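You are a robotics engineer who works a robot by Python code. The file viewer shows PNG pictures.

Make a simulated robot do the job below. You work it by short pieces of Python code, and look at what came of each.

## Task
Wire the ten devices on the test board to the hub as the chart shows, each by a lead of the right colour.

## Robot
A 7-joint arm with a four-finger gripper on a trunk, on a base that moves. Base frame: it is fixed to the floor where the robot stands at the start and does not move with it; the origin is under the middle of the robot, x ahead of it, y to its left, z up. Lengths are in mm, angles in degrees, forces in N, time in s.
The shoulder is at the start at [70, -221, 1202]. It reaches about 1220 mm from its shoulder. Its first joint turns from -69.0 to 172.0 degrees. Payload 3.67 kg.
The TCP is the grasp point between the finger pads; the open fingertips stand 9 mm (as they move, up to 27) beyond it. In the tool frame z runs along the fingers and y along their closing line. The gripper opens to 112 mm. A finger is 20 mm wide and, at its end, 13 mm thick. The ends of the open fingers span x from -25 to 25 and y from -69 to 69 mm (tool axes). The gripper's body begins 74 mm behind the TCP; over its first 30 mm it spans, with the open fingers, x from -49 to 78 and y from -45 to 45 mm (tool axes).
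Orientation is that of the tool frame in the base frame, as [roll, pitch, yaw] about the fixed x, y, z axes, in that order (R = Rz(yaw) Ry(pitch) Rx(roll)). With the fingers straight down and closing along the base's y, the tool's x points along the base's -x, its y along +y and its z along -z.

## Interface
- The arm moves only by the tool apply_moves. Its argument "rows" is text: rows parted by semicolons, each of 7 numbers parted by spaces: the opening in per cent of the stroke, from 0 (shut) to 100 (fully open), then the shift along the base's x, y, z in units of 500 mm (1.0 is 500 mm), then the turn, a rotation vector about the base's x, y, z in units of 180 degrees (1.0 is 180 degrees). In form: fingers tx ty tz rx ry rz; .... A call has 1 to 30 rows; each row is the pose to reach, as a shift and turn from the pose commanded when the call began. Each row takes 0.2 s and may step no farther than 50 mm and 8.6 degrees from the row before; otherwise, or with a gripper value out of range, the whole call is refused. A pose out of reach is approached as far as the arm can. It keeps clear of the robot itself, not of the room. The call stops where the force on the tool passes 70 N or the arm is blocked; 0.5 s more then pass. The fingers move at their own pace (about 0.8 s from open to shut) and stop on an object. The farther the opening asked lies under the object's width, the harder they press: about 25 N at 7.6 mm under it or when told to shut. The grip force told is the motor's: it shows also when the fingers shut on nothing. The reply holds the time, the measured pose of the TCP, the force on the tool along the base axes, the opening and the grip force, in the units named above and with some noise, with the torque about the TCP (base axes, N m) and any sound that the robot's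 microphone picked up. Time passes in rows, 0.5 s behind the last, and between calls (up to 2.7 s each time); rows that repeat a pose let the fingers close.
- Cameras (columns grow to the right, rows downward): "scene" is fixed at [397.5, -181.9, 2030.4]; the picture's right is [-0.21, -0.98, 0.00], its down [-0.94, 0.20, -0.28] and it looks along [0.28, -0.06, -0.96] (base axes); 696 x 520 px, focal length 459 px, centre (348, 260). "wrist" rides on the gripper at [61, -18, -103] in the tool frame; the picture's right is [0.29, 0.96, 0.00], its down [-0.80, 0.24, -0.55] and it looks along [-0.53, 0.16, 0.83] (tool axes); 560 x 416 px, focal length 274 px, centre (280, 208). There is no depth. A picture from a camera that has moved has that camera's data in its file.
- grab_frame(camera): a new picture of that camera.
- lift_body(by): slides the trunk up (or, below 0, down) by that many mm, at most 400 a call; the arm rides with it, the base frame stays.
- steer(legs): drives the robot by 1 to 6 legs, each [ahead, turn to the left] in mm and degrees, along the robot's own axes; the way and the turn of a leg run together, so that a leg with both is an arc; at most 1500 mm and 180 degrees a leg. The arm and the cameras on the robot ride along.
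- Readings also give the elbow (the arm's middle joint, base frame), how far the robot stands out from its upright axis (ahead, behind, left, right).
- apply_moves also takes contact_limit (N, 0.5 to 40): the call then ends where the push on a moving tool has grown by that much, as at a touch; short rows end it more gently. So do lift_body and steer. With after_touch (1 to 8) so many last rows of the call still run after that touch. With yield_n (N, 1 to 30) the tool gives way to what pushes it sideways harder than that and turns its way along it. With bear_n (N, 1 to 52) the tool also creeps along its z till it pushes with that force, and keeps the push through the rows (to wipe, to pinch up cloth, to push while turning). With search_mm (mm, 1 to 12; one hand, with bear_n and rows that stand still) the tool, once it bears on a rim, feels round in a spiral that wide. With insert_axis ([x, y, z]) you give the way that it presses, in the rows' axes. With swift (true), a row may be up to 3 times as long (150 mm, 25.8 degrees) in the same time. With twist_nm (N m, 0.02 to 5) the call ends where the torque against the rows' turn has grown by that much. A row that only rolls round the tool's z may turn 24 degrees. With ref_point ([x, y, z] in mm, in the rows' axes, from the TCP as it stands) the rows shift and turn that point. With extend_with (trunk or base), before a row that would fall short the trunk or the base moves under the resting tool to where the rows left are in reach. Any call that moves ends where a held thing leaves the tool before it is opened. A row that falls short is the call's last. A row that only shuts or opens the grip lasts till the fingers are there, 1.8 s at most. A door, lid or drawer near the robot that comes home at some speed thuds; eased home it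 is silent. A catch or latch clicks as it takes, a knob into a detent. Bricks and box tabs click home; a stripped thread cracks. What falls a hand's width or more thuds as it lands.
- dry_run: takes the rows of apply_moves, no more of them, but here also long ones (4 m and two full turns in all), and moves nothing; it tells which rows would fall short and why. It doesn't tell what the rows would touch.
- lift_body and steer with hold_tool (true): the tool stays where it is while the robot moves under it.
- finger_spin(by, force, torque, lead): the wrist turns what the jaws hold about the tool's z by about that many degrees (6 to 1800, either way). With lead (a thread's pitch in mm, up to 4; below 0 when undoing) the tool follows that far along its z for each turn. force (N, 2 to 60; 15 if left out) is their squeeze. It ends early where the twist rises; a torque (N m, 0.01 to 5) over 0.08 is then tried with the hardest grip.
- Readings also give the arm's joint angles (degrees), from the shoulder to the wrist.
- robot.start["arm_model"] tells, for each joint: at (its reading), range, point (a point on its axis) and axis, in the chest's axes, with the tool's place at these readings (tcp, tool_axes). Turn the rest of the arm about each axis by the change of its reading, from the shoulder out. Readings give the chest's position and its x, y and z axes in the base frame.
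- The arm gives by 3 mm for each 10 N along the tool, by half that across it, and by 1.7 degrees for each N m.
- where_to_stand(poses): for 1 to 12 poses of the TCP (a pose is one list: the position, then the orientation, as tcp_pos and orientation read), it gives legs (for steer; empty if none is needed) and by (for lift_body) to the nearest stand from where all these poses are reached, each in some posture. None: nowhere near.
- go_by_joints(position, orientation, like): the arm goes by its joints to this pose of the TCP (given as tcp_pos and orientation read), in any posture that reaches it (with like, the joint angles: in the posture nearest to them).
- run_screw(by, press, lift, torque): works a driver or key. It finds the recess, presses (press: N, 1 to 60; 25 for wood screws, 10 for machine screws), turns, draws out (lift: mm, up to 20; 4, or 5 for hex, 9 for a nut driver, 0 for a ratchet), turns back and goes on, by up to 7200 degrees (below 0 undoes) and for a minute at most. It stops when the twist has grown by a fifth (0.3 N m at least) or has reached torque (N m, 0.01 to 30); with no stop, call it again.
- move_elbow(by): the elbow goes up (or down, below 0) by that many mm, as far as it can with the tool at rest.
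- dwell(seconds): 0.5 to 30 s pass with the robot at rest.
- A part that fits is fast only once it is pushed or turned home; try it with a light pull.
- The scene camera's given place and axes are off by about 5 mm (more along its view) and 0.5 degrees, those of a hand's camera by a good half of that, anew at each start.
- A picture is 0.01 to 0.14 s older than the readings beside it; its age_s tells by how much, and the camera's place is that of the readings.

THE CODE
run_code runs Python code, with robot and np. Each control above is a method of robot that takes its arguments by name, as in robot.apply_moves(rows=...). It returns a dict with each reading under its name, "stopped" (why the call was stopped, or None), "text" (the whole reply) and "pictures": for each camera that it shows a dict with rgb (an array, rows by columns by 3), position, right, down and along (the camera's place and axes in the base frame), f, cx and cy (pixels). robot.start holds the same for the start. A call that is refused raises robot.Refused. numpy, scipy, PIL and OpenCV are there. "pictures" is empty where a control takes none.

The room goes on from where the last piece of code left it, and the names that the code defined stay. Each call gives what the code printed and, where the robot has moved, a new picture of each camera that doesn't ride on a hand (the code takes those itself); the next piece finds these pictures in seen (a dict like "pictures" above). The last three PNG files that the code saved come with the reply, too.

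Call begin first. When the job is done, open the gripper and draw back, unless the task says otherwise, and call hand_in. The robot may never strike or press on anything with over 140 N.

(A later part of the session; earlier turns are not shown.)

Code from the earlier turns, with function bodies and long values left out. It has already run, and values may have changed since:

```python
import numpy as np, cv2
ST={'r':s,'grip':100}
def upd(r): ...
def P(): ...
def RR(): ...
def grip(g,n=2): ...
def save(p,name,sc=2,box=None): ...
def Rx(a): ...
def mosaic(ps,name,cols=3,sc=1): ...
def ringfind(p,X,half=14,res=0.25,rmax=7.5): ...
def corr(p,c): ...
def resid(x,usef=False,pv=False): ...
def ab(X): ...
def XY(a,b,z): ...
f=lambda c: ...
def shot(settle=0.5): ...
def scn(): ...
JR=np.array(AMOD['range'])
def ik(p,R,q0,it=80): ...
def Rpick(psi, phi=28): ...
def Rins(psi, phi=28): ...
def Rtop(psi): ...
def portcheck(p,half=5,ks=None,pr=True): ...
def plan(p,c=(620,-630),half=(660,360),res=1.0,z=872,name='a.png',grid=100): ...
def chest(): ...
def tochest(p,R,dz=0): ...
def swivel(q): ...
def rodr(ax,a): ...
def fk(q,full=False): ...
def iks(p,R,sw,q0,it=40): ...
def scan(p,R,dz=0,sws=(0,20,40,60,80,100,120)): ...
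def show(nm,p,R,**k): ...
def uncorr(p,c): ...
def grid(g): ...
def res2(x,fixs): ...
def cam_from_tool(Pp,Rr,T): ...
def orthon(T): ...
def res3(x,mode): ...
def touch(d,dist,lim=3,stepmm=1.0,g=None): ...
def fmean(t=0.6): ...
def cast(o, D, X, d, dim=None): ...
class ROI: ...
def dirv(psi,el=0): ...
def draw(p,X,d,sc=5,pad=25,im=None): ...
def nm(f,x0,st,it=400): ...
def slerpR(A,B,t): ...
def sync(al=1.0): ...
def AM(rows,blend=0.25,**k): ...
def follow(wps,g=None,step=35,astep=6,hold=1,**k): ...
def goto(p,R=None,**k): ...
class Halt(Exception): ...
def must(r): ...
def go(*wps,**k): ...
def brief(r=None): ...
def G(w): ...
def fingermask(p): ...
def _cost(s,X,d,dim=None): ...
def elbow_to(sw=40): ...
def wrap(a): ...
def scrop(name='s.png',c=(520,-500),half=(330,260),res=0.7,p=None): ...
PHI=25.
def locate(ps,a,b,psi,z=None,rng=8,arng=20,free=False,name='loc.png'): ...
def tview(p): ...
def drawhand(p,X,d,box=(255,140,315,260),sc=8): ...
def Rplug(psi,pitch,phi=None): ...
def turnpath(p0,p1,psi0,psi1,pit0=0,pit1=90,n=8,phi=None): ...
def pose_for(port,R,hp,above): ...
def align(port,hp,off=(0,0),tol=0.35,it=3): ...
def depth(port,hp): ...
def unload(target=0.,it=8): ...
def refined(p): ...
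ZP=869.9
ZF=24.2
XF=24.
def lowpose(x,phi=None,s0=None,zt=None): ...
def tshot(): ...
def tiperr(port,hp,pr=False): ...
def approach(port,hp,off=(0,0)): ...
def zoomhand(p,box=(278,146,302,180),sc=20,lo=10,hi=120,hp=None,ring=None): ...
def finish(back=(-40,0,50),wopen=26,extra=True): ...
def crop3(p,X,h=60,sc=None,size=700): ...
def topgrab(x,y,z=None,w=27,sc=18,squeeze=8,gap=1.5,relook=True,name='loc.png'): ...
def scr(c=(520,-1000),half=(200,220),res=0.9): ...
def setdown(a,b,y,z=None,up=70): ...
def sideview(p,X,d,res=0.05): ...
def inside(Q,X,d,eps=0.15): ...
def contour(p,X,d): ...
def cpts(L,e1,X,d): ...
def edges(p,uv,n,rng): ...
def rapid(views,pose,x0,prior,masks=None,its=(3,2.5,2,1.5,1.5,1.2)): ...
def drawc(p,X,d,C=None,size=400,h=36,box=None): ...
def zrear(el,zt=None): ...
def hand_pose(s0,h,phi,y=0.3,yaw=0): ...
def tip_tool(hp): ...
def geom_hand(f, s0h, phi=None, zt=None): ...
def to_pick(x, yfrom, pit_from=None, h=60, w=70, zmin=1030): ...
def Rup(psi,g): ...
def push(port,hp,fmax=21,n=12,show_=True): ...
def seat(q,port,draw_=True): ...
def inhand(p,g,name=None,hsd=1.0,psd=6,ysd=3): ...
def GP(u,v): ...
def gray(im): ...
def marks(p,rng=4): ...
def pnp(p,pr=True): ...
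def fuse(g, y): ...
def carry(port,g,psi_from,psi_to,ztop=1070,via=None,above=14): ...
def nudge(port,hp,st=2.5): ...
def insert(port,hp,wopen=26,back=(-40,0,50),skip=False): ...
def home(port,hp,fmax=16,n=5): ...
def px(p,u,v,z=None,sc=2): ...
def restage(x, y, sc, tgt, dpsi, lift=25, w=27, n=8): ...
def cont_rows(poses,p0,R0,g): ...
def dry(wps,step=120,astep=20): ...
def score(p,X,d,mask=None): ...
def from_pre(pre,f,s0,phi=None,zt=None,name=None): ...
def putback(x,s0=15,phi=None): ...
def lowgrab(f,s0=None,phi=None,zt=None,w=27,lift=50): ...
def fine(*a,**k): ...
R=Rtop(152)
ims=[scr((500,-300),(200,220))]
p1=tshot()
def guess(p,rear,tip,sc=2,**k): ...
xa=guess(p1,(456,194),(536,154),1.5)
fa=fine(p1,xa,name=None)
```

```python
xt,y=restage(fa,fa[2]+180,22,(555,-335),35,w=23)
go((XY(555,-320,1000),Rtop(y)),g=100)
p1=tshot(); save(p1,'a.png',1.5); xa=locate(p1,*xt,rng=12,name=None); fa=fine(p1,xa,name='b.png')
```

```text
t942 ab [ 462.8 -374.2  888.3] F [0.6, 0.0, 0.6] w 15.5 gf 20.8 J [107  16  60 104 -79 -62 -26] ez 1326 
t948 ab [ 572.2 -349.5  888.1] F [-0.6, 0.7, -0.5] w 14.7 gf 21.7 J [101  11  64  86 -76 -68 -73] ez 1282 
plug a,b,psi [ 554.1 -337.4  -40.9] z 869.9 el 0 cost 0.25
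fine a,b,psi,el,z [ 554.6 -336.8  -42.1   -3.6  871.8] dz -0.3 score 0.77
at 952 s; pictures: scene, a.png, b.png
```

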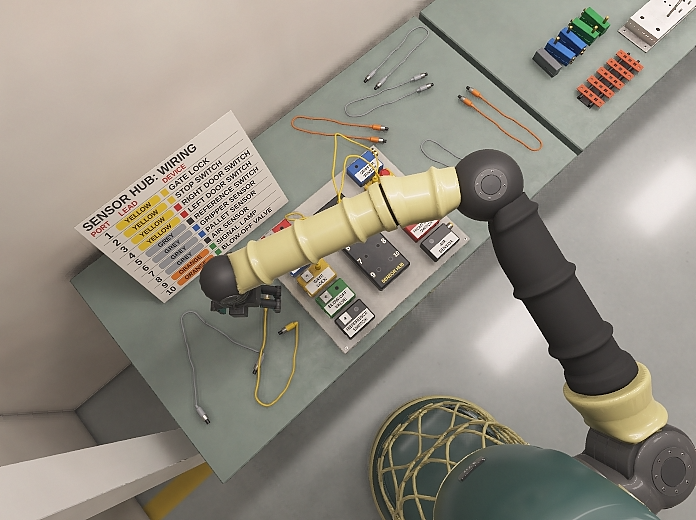

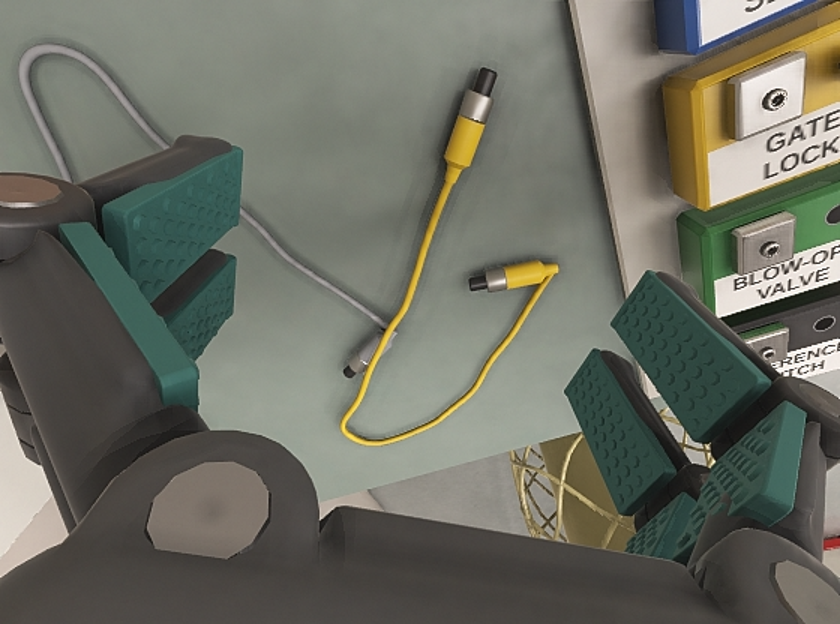

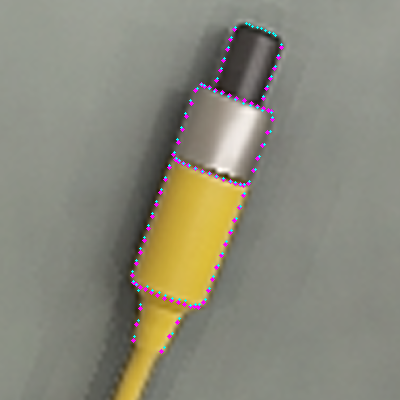

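```python
def carry(port,g,psi_from,psi_to,ztop=1070,via=None,above=14,via0=None):
    hp=hand_pose(*g); Ri=Rup(psi_to,g)
    ph=pose_for(port,Ri,hp,above)
    p0=ST['cp'].copy(); p0[2]=ztop-30
    if via0 is not None: p0=XY(via0[0],via0[1],ztop-20)
    p1=ph.copy(); p1[2]=ztop
    if via is not None: p1=XY(via[0],via[1],ztop)
    go((p0,ST['cR']),*turnpath(p0,p1,psi_from,psi_to,0,90-(PHI-g[2])),step=20,astep=5)
    must(goto(ph+[0,0,30],Ri,step=8,contact_limit=5))
    must(goto(ph,Ri,step=6,contact_limit=4)); brief()
    return hp
elbow_to(40)
to_pick(fa,y)
p2=tshot(); fa=fine([p1,p2],fa,fa[3],name=None)
g0,yy=lowgrab(fa); g=fuse(g0,yy)
hp=carry(4,g,fa[2],-180,ztop=1035,via0=(480,-400),via=(480,-640))
ph_=shot(); yy=inhand(ph_,g); save(ph_,'a.png',1.5)
```

```text
swivel 65 -> 43
t959 ab [ 553.5 -336.2  957. ] F [0.9, -0.6, 0.0] w 70.2 gf 0.1 J [ 117  -14   45   96 -106  -90  -34] ez 1399 
fine a,b,psi,el,z [ 553.2 -335.3  -42.3   -5.1  872.9] dz -0.2 score 0.82
touch -0.4 stopped in row 9: th pos err [ 1.48 -1.11 -0.38]
fine a,b,psi,el,z [ 551.7 -333.5  -42.3   -5.2  873.1] dz 0.0 score 0.78
from pre [15.9  9.1 19.8] yaw off 0.0 side 0.4
t966 ab [ 555.5 -337.1  894. ] F [-0.9, -0.6, 0.6] w 15.1 gf 24.5 J [ 110  -14   44   93 -111  -92  -32] ez 1339 
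geom [15.9  9.1 19.8] seen [15.9  8.8 18.6 -0.2  0.9] tip lat diff -1.0 y 0.1 res 0.13
use [15.9  8.7 21.  -0.   0.1]
t984 ab [ 550.  -654.5  962.9] F [-0.4, -1.2, -0.8] w 15.1 gf 25.0 J [ 114   45   56  113 -101  -59   67] ez 1334 
geom [15.9  8.7 21. ] seen [15.6  8.5 19.  -0.2  0.5] tip lat diff -1.3 y -0.2 res 0.12
at 984 s; pictures: scene, pre.png, hand.png, a.png
```

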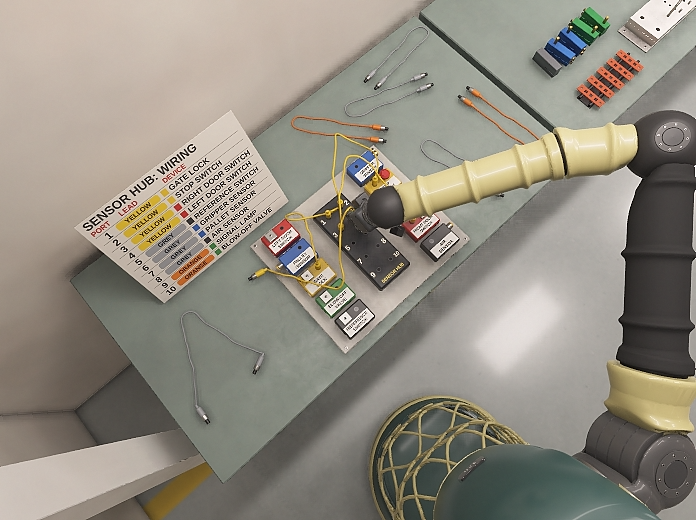

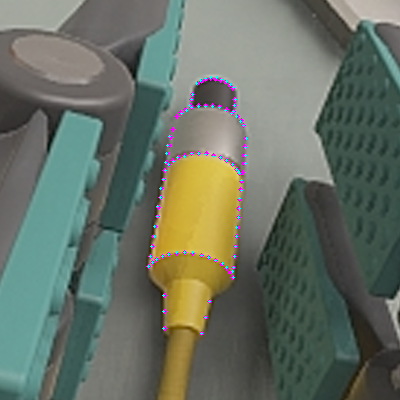

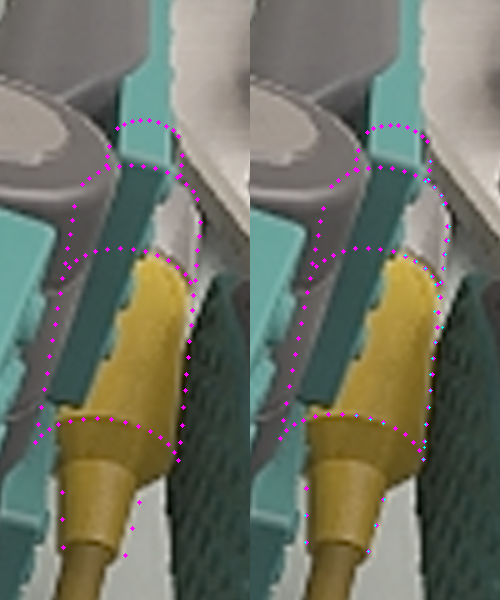

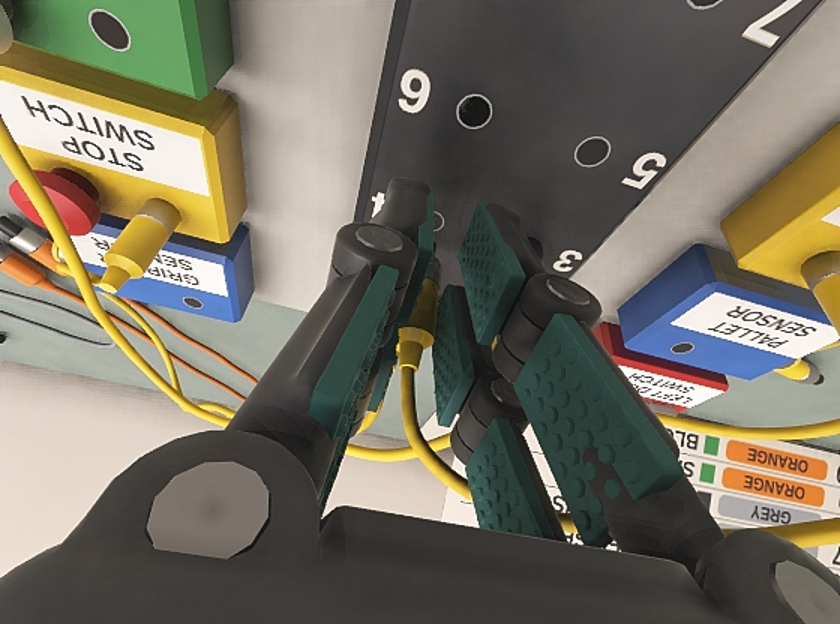

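```python
if insert(4,hp,wopen=24,back=(-50,0,50)):
    go((XY(470,-600,1130),Rins(0,0)),(XY(540,-430,1100),Rins(0,-10)),g=100); p1=tshot(); save(p1,'a.png',2)
```

```text
pnp [5, 6, 'pal', 'lamp', 'grip', '5', '6', 'pal', 'pal', 'pal', 'pal', 'pal', 'left', 'left', 'stop', 'stop', 'stop', 'stop', 'grip', 'grip'] res 0.25 vs reading [ 1.72  0.59 -1.3 ]
hover err [ 0.51 -0.39 13.41] 20
low err [ 0.44 -0.19  5.48] 17
touch at [ 0.21  0.43 -1.3 ] 18 F [ 2.32  0.39 -0.58] stopped
nudge F [ 0.8 -0.3  3.1] tip [ 0.2  0.4 -2.1] 8
nudge F [ 2.7 -0.9  3.7] tip [ 0.   0.4 -4. ] 4
  0 F [ 0.6 -0.3  6.7] tip [ 0.   0.4 -4.9] 18 
  1 F [-0.7 -1.7 10.6] tip [ 0.   0.4 -6.1] 17 
  >> heard: snap
  2 F [-0.3 -1.5  9.3] tip [-0.   0.4 -8.8] 16 
  home F [-1.4 -2.4  8.5] tip [ -0.    0.4 -10. ] 15 
  home F [-2.8 -3.8 14.3] tip [  0.    0.4 -10.5] 15 
  home F [-2.  -4.4 16.3] tip [  0.    0.4 -10.5] 16 
pull -4.8 gave 0.1
t1017 ab [ 482.1 -654.  1033.2] F [-0.2, -0.7, -0.5] w 23.4 gf 0.1 J [121  50  58 122 -97 -65  69] ez 1366
at 1020 s; pictures: scene, a.png
```

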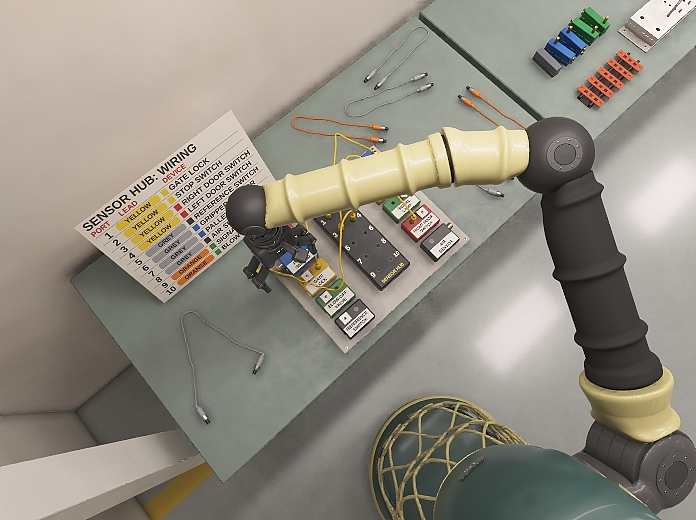

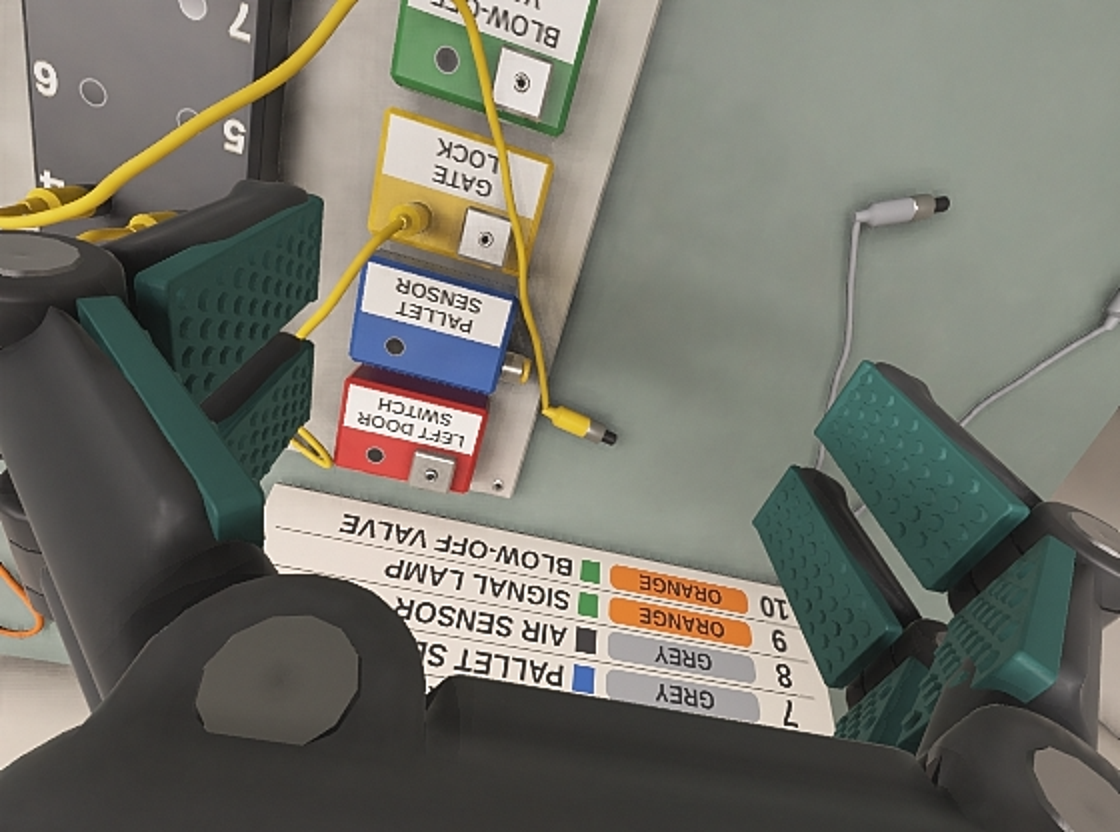

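```python
import inspect
p1=tshot(); save(p1,'w.png',2)
s=scn()
from PIL import Image
Image.fromarray(s['rgb']).resize((1392,1040),Image.LANCZOS).save('s.png')
print(ab(ST['cp']),ST['cp'])
```

```text
[ 541.92 -430.44 1099.79] [ 684.9   -99.37 1099.79]
at 1021 s; pictures: scene, w.png, s.png
```

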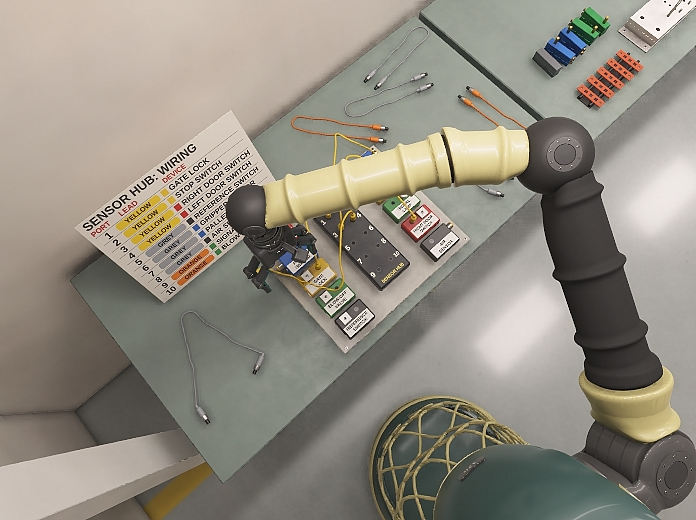

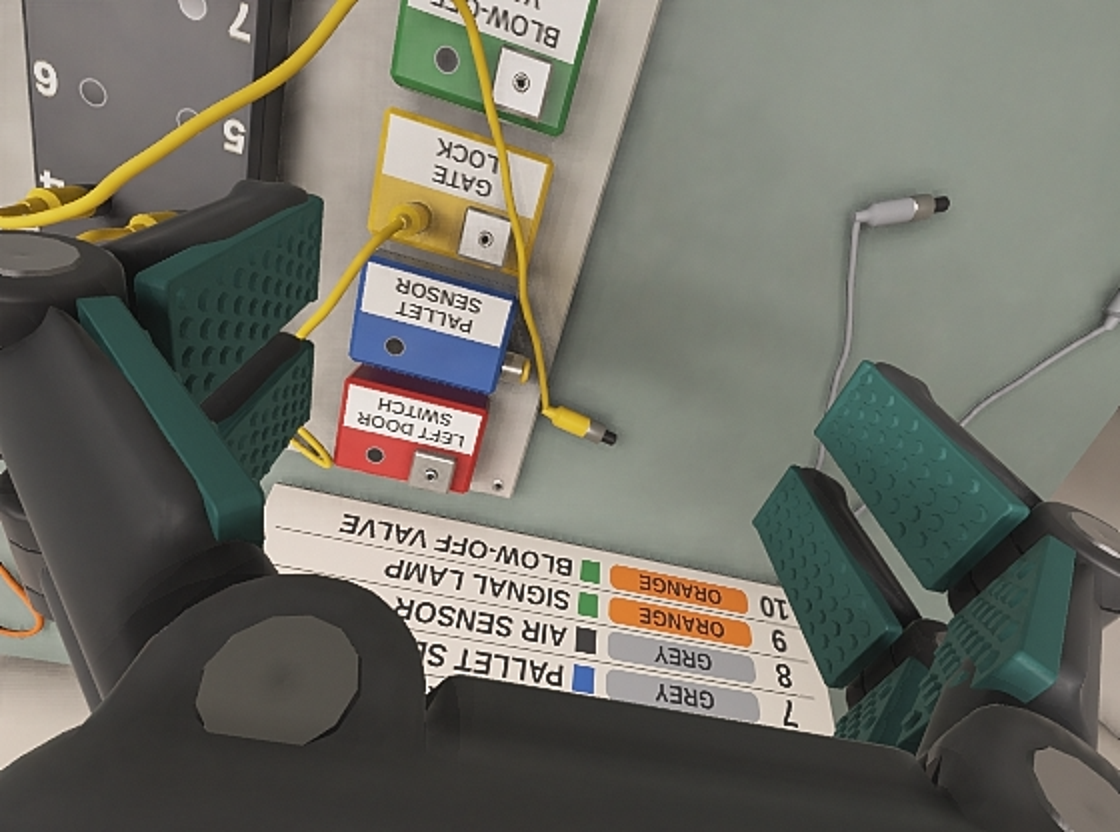

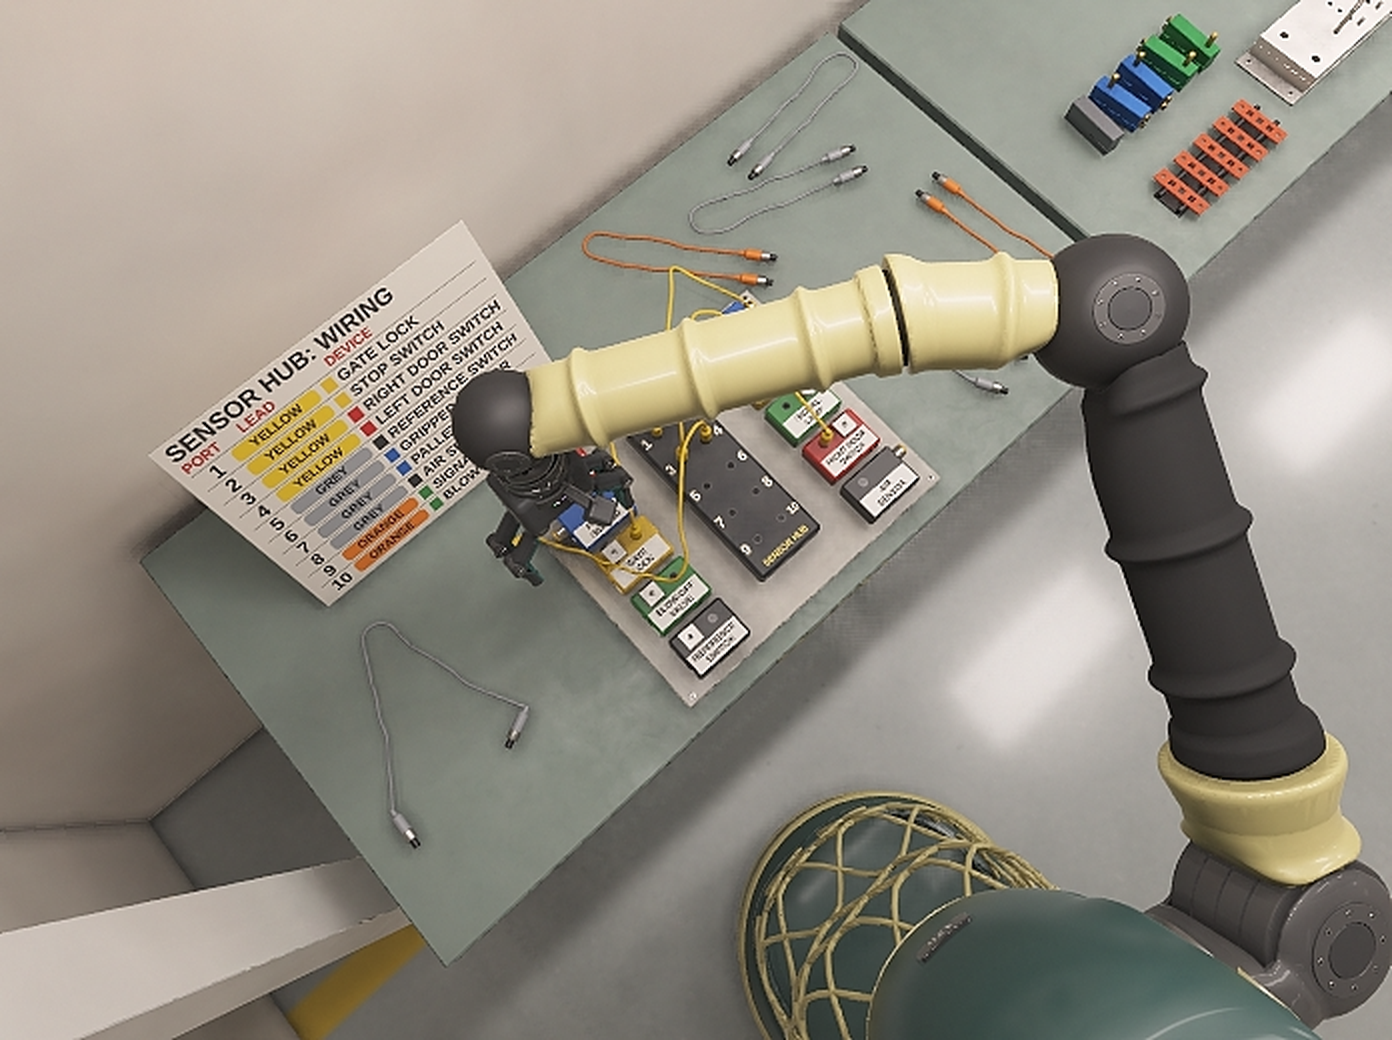

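```python
x=guess(p1,(553,414),(616,438)); f=fine([p1],x,0,name='loc.png'); print(f)
print(PHI,ZP,ZF)
```

```text
plug a,b,psi [ 640.3 -396.8   79.8] z 869.9 el 0 cost 0.19
fine a,b,psi,el,z [ 639.6 -397.2   79.3   -2.7  871.6] dz -0.0 score 0.71
[ 639.63 -397.15   79.3    -2.71  871.58]
25.0 869.9 24.2
at 1021 s; pictures: loc.png
```

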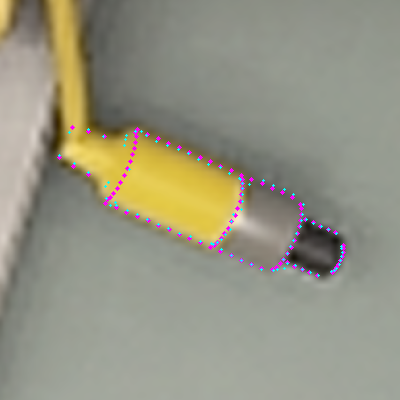

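```python
print(JR, ST['r']['joint angles'])
show('y79',XY(645,-370,890),Rtop(79),sws=(20,40))
show('y-101',XY(645,-370,890),Rtop(-101),sws=(20,40))
show('y154',XY(610,-360,890),Rtop(154),sws=(20,40))
show('y-26',XY(610,-360,890),Rtop(-26),sws=(20,40))
pl,Rl=lowpose(np.array([590,-350,-26,-2,870]))
show('low',pl,Rl,sws=(20,40))
scrop('s.png',c=(560,-480),half=(300,240),res=0.6)
```

```text
[[ -66.  170.]
 [ -23.  147.]
 [-147.  147.]
 [   2.  144.]
 [-164.  164.]
 [-115.  115.]
 [-172.  172.]] [115.1, 19.7, 68.3, 88.8, -57.1, -84.0, 57.7]
y79
    20 [118  -9  27  74 -27 -48 -43] margin 14 ez 1406 
    40 [111   1  43  74 -50 -56 -30] margin 23 ez 1359 
y-101
    20 [118  -9  27  74 -27 -48 137] margin 14 ez 1406 
    40 [111   1  43  74 -50 -56 150] margin 22 ez 1359 
y154
    20 [ 120   -9   28   80  -29  -45 -114] margin 14 ez 1425 
    40 [ 113    1   43   80  -52  -54 -101] margin 24 ez 1375 
y-26
    20 [120  -9  28  80 -29 -45  66] margin 14 ez 1425 
    40 [113   1  43  80 -52 -54  79] margin 24 ez 1375 
low
    20 [ 119  -19   32   99 -117  -71  -29] margin 3 ez 1402 
    40 [ 110   -8   43   99 -128  -84  -37] margin 15 ez 1343
at 1021 s; pictures: s.png
```

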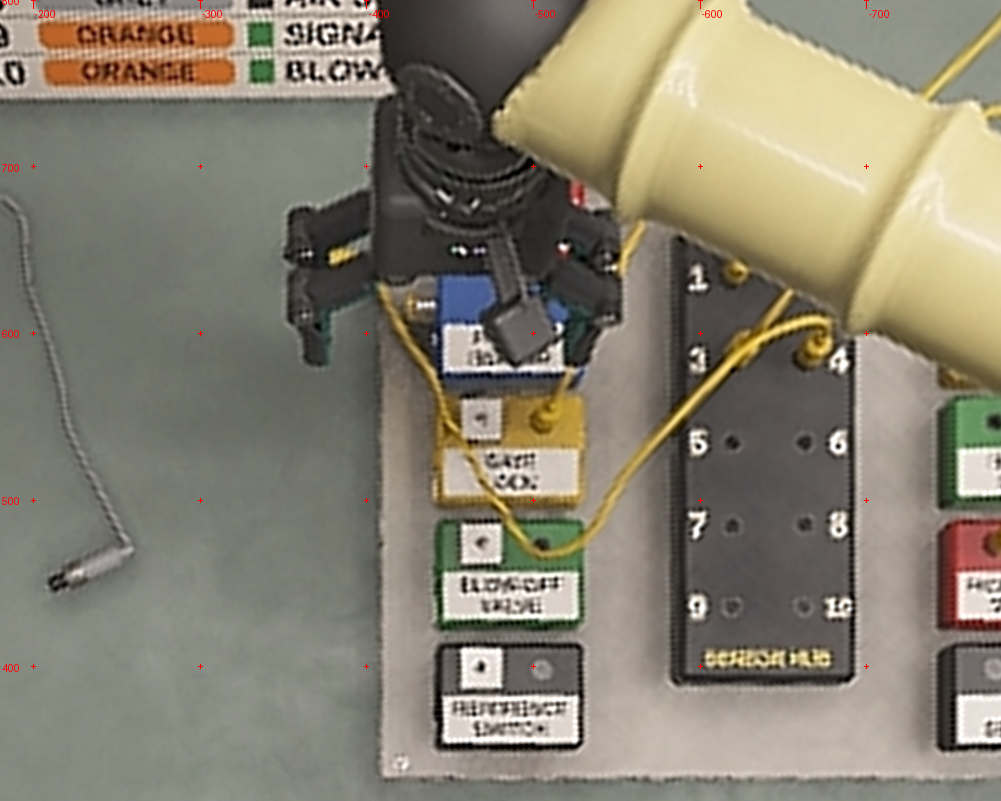

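```python
go((XY(620,-370,1060),Rtop(40)),(XY(640,-370,1020),Rtop(f[2])))
elbow_to(38)
xt,y=restage(f,f[2],27,(592,-350),-107)
go((XY(590,-360,1010),Rtop(y)),g=100)
p1=tshot(); save(p1,'w.png',2); print(xt,y)
x=locate(p1,*xt,rng=9,arng=20,name=None); f=fine([p1],x,0,name='loc.png')
```

```text
swivel 71 -> 38
t1032 ab [ 643.4 -369.8  888.5] F [-0.4, 0.4, 0.1] w 14.9 gf 21.2 J [113  -1  40  75 -46 -54 -32] ez 1370 
t1040 ab [ 615.7 -362.7  887.9] F [-0.6, -0.7, 0.1] w 14.9 gf 21.0 J [122 -13  22  79 -17 -44  59] ez 1433 
[ 592.  -350.   -27.7] -27.701522827866896
plug a,b,psi [ 600.  -373.9   33. ] z 869.9 el 0 cost 0.25
fine a,b,psi,el,z [ 598.8 -373.2   31.2   -2.9  871.7] dz -0.0 score 0.77
at 1044 s; pictures: scene, w.png, loc.png
```

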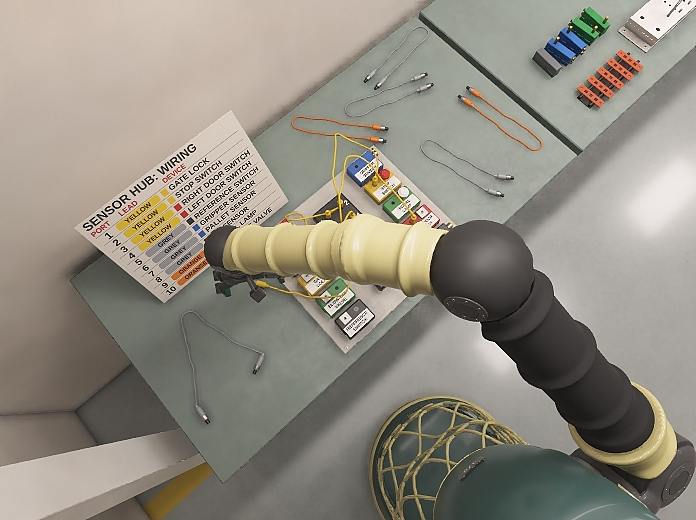

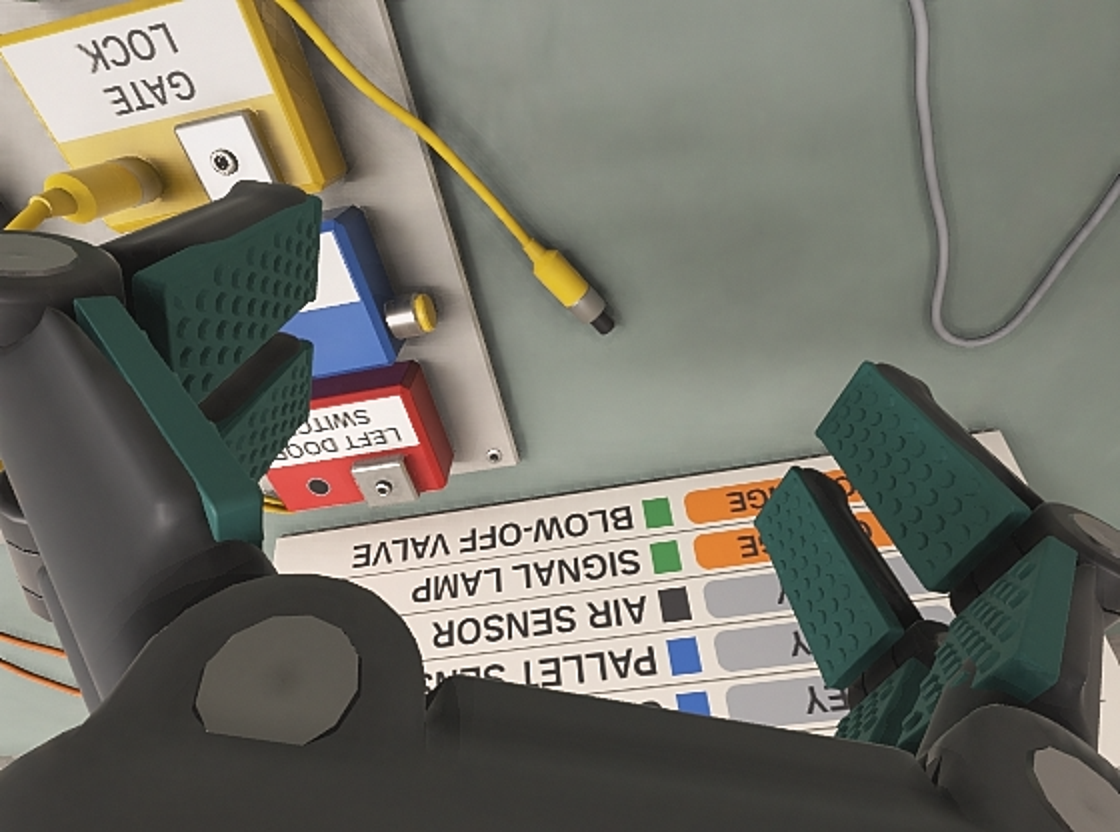

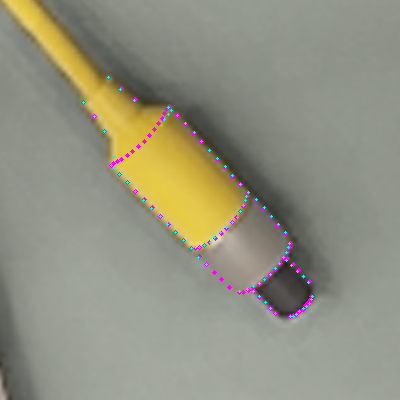

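```python
for h in (-10,0,10,20):
    pl,Rl=lowpose(np.array([590,-372,h,-2,870])); show('low %d'%h,pl,Rl,sws=(30,45,60))
go((XY(610,-365,1000),Rtop(f[2])))
xt,y=restage(f,f[2],20,(582,-372),-48)
go((XY(590,-360,1010),Rtop(y)),g=100)
elbow_to(38)
p1=tshot(); save(p1,'w.png',2); print(xt,y)
x=locate(p1,*xt,rng=9,arng=20,name=None); f=fine([p1],x,0,name='loc.png')
```

```text
low -10
    30 [ 116   -7   35  107 -141  -71  -33] margin 15 ez 1393 
    45 [ 109    2   45  107 -146  -79  -43] margin 17 ez 1336 
    60 [ 100    9   55  107 -153  -85  -54] margin 10 ez 1261 
low 0
    30 [ 117   -4   34  110 -152  -66  -33] margin 12 ez 1398 
    45 [ 109    5   43  110 -156  -72  -45] margin 8 ez 1340 
    60 [ 100   13   54  110 -160  -77  -57] margin 3 ez 1264 
low 10
    30 [ 117   -1   32  112 -164  -61  -33] margin 0 ez 1401 
    45 [ 110    9   42  112 -165  -65  -47] margin 0 ez 1342 
    60 [ 101   17   53  112 -167  -68  -60] margin -3 ez 1265 
low 20
    30 [ 117    2   31  112 -176  -55  -32] margin -11 ez 1402 
    45 [ 110   12   41  112 -175  -56  -48] margin -10 ez 1343 
    60 [ 101   20   52  112 -174  -57  -63] margin -9 ez 1266 
t1052 ab [ 616.9 -362.6  888.4] F [-0.5, 0.9, -0.7] w 15.2 gf 21.3 J [118  -5  33  79 -37 -48  13] ez 1406 
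t1058 ab [ 602.  -377.2  890.5] F [-0.1, 0.5, -1.5] w 14.9 gf 21.3 J [123 -11  24  83 -21 -42  52] ez 1443 
swivel 14 -> 39
[ 582.   -372.    -16.77] -16.767025538113305
plug a,b,psi [ 597.6 -360.4  -81.9] z 869.9 el 0 cost 0.8
fine a,b,psi,el,z [ 600.9 -359.6  -88.1    4.6  869.7] dz -0.0 score 0.20
at 1064 s; pictures: scene, w.png, loc.png
```

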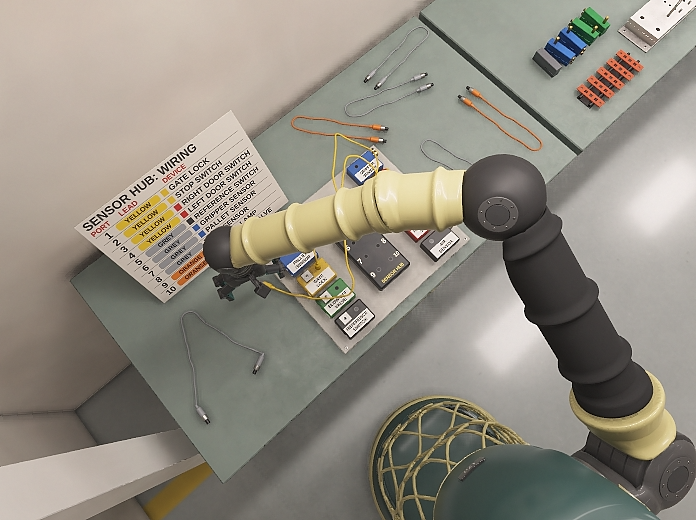

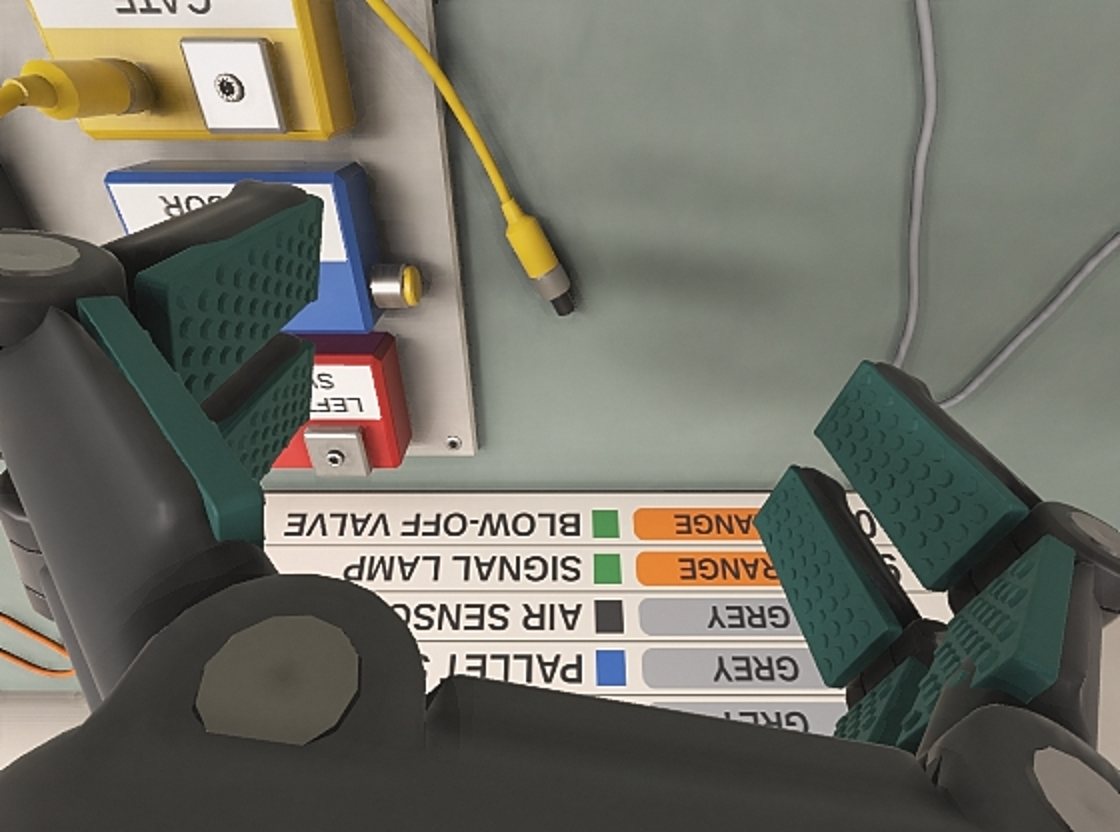

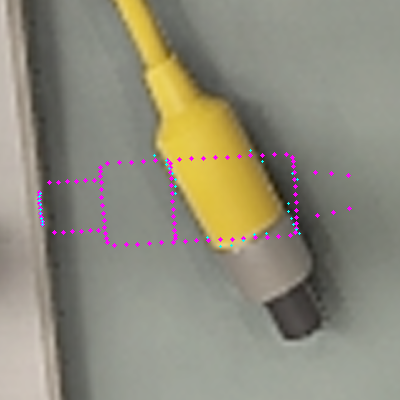

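```python
x=guess(p1,(512,205),(565,312)); f=fine([p1],x,0,name='loc.png')
y=f[2]+180
for s_ in (18,):
    print('outer right corner',ab(XY(f[0],f[1],0)+s_*dirv(f[2])+25.5*dirv(f[2]-90)))
show('top',XY(620,-375,890),Rtop(y),sws=(20,40))
```

```text
plug a,b,psi [ 585.9 -381.6   27.9] z 869.9 el 0 cost 0.25
fine a,b,psi,el,z [ 585.1 -381.1   27.5   -2.8  871.6] dz 0.0 score 0.74
outer right corner [ 612.87 -395.41    0.  ]
top
    20 [ 120   -8   28   80  -28  -46 -169] margin 2 ez 1423 
    40 [ 113    2   43   80  -52  -54 -156] margin 16 ez 1373
at 1064 s; pictures: loc.png
```

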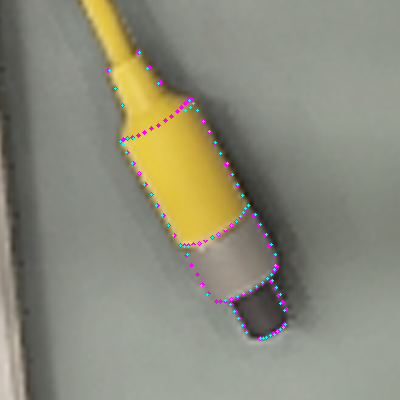

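```python
go((XY(600,-365,1010),Rtop(70)),(XY(610,-365,1000),Rtop(140)))
elbow_to(42)
go((XY(615,-365,990),Rtop(y)))
def cage(x,y,sc,tgt,dpsi,lift=25,w=27,n=8,wc=19,grab=True):
    if grab: x,y=topgrab(x[:3],y,relook=False,sc=sc,w=w)
    zt=ST['cp'][2]+lift; go((ST['cp']+[0,0,lift],ST['cR']),step=10)
    j0=XY(x[0],x[1],zt)-9*dirv(x[2]); j1=XY(tgt[0],tgt[1],zt)-9*dirv(x[2]+dpsi)
    wps=[(j0+(j1-j0)*t+(sc+9)*dirv(x[2]+dpsi*t),Rtop(y+dpsi*t)) for t in np.linspace(0,1,n+1)[1:]]
    go(*wps,astep=5,step=15)
    A=ab(wps[-1][0]); z=ZP-7.3+ZF+1.5
    go((XY(A[0],A[1],z+14),Rtop(y+dpsi)),step=15); sync(0.7)
    r=goto(XY(A[0],A[1],z+0.5),step=3,contact_limit=3); brief()
    grip(G(wc)); brief()
    return np.array([tgt[0],tgt[1],x[2]+dpsi,-2.7,871.6]),y+dpsi
xt,y=cage(f,y,36,(585,-360),-52)
p1=tshot(); save(p1,'w.png',2)
f=fine([p1],xt,-2,name='loc.png',ds=(-8,-4,0,4,8))
```

```text
swivel 64 -> 45
t1079 ab [ 617.8 -365.5  889. ] F [-0.3, -0.3, 1.5] w 14.7 gf 18.6 J [ 106    7   55   80  -65  -62 -150] ez 1322 
t1086 ab [ 617.3 -375.5  886.9] F [1.4, 0.0, 1.3] w 14.7 gf 18.5 J [ 110    5   48   80  -58  -57 -101] ez 1352 
t1087 ab [ 616.9 -375.2  888. ] F [0.8, -0.7, 0.5] w 19.0 gf 0.6 J [ 110    5   48   80  -58  -57 -101] ez 1352 
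fine a,b,psi,el,z [ 586.9 -364.8  -14.1    1.9  869.8] dz -0.0 score 0.54
at 1087 s; pictures: scene, w.png, loc.png
```

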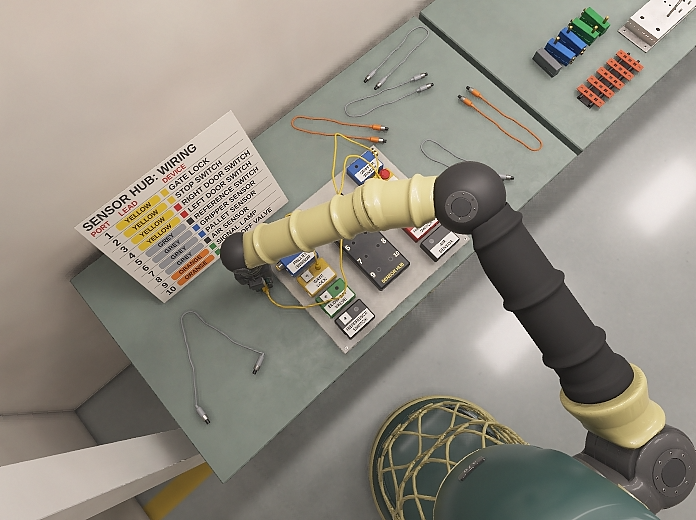

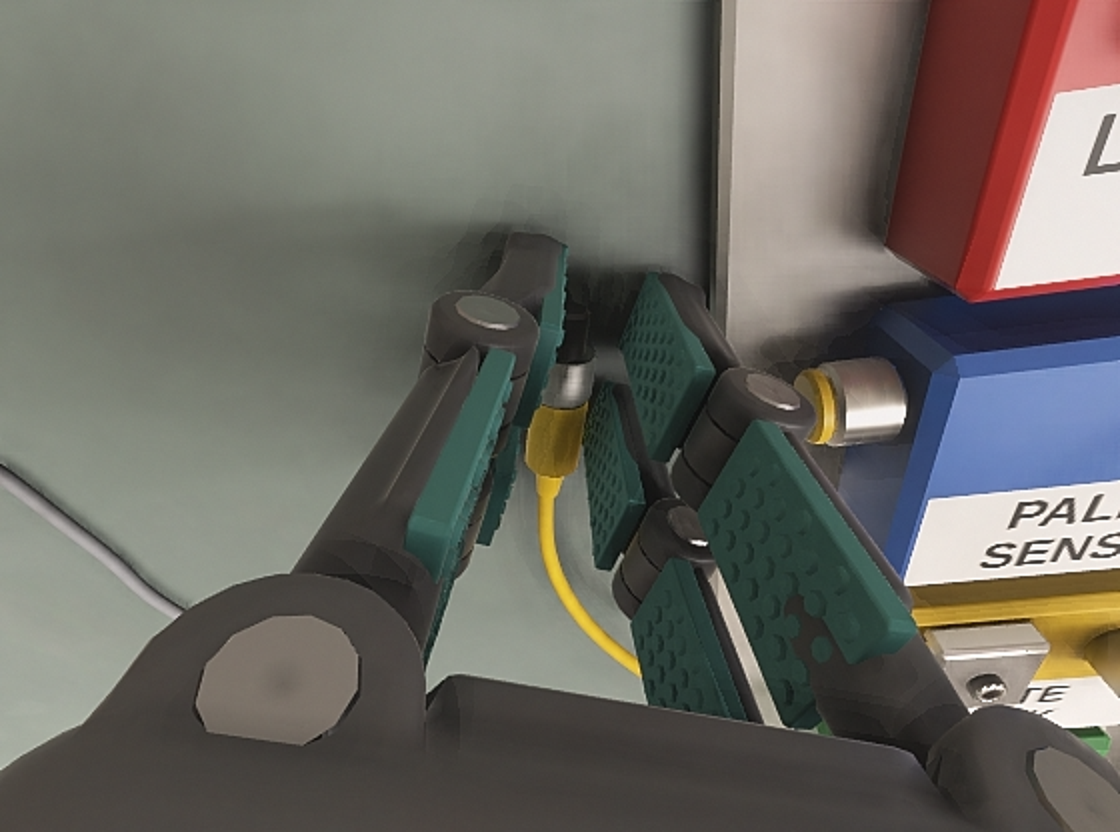

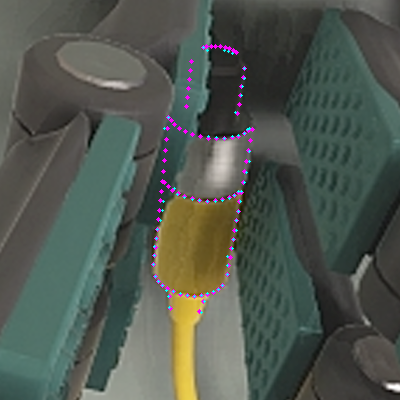

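```python
def pivot(xt,s_from,s_to,clear=2.5):
    wps=[]
    for t in np.linspace(0,1,14):
        pl,Rl=lowpose(xt,90+(PHI-90)*t,s_from+(s_to-s_from)*t); wps.append((pl+[0,0,clear+1.5*np.sin(np.pi*t)],Rl))
    t_=dry(wps)
    if 'every row is in reach' not in t_: raise Halt(t_)
    for i in range(0,14,4):
        must(follow(wps[i:i+4],step=5,astep=2.5,contact_limit=5,blend=0)); brief(); print('   err',ab(P()-ST['cp']))
pivot(xt,12,14)
p2=tshot(); save(p2,'w.png',2)
f=fine([p2],f,-2,name='loc.png',ds=(-8,-4,0,4,8))
```

```text
t1089 ab [ 612.5 -373.3  896.1] F [-0.1, 0.0, -0.5] w 19.0 gf 0.5 J [117   0  41  88 -71 -49 -85] ez 1408 
   err [ 0.81 -1.15  0.42]
t1092 ab [ 602.9 -368.   900.6] F [1.1, 0.1, 0.1] w 19.0 gf 0.6 J [125 -12  31  96 -90 -43 -56] ez 1457 
   err [ 0.77 -0.15  0.42]
STOPPED stopped in row 8: the force on the tool changed by as much as was asked; the commanded pose now lies on the row's line, as far along as the tool got
t1094 ab [ 595.8 -365.5  900.9] F [0.3, 1.0, 0.7] w 19.0 gf 0.5 J [ 122  -12   34  100 -110  -57  -40] ez 1434 stopped in row 8: the force on the tool changed by as much as was asked; the commanded pose now lies on the row's line, as far along as the tool got
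Traceback (most recent call last):
  File "code107", line 9, in <module>
    pivot(xt,12,14)
    ~~~~~^^^^^^^^^^
  File "code107", line 8, in pivot
    must(follow(wps[i:i+4],step=5,astep=2.5,contact_limit=5,blend=0)); brief(); print('   err',ab(P()-ST['cp']))
    ~~~~^^^^^^^^^^^^^^^^^^^^^^^^^^^^^^^^^^^^^^^^^^^^^^^^^^^^^^^^^^^^^
  File "code24", line 35, in must
    if r['stopped']: brief(r); raise Halt(r['stopped'])
                               ^^^^^^^^^^^^^^^^^^^^^^^^
Halt: stopped in row 8: the force on the tool changed by as much as was asked; the commanded pose now lies on the row's line, as far along as the tool got
at 1094 s; pictures: scene
```

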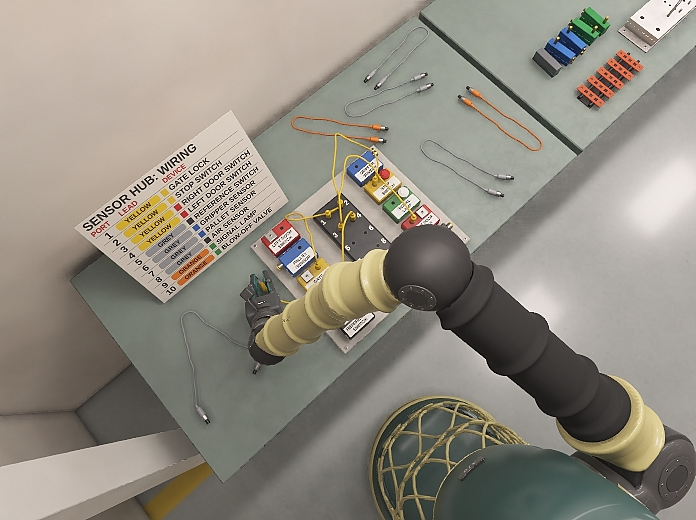

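```python
p2=tshot(); save(p2,'w.png',2)
R=RR(); print('phi',np.degrees(np.arcsin(-R[2,2])),'corner',ab(P()-XF*R[:,0]+ZF*R[:,2]),fmean())
f=fine([p2],f,-2,name='loc.png',ds=(-8,-4,0,4,8))
```

```text
phi 40.09992651487335 corner [ 598.67 -366.84  866.95] [-0.13  0.23  0.46]
fine a,b,psi,el,z [ 578.5 -357.1  -18.3  -27.3  887.7] dz -0.1 score 0.20
at 1095 s; pictures: scene, w.png, loc.png
```

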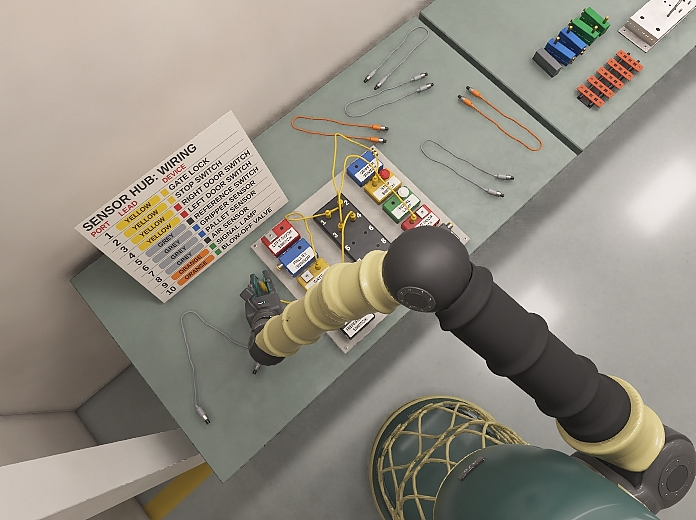

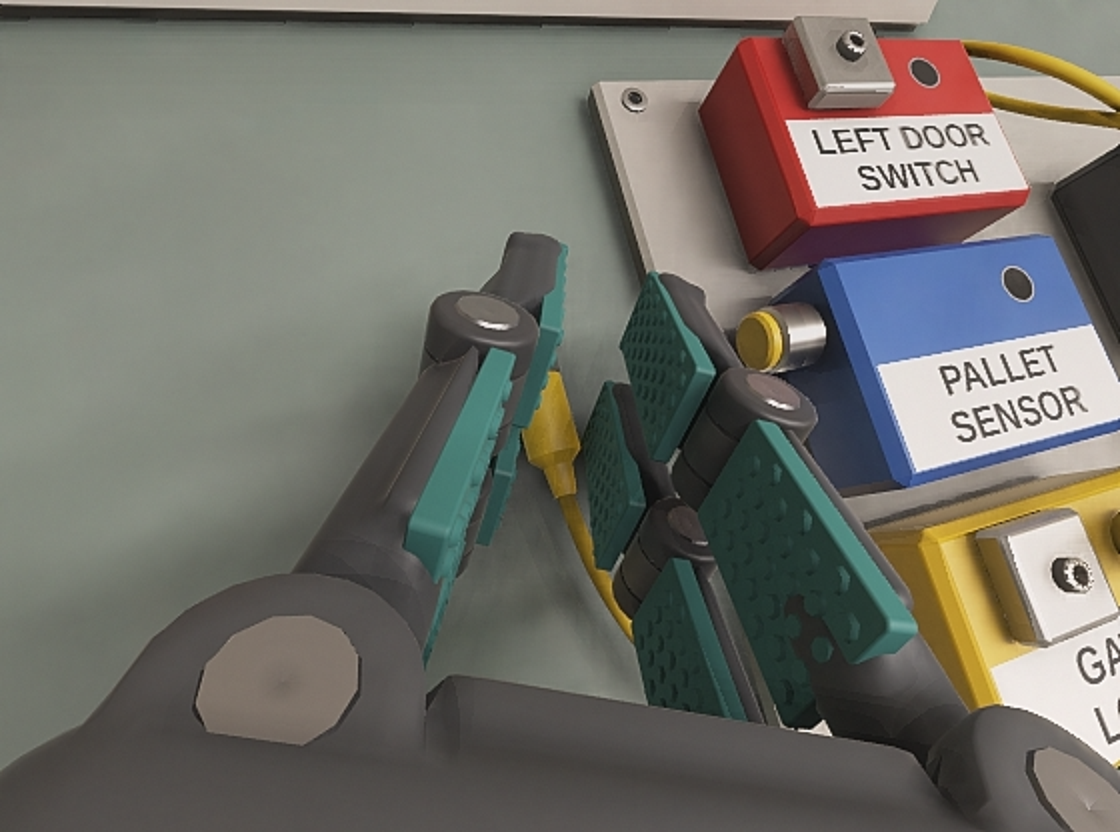

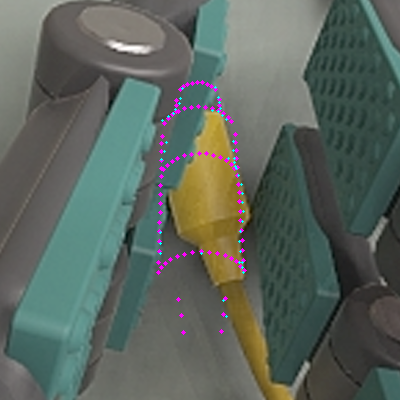

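```python
wps=[]
for ph in (37,33,29,25):
    pl,Rl=lowpose(xt,ph,15); wps.append((pl+[0,0,4],Rl))
r=follow(wps,step=5,astep=1.5,contact_limit=7,blend=0); brief()
if not r['stopped']:
    r=touch((0,0,-1),8,lim=2.5,stepmm=0.7); print('dz',P()[2]-pl[2],r['stopped'])
p2=tshot(); save(p2,'w.png',2)
R=RR(); print('phi',np.degrees(np.arcsin(-R[2,2])),'corner',ab(P()-XF*R[:,0]+ZF*R[:,2]),fmean())
save(p2,'z.png',8,box=(230,140,340,270))
```

```text
t1098 ab [ 586.8 -360.8  899.5] F [0.3, -0.7, 1.7] w 19.0 gf 0.0 J [ 116  -12   37  101 -125  -77  -32] ez 1386 
dz 3.421251176995497 stopped in row 4: the force on the tool changed by as much as was asked; the commanded pose now lies on the row's line, as far along as the tool got
phi 24.799959677250108 corner [ 600.01 -365.91  866.06] [-0.03 -0.22  0.1 ]
at 1101 s; pictures: scene, w.png, z.png
```

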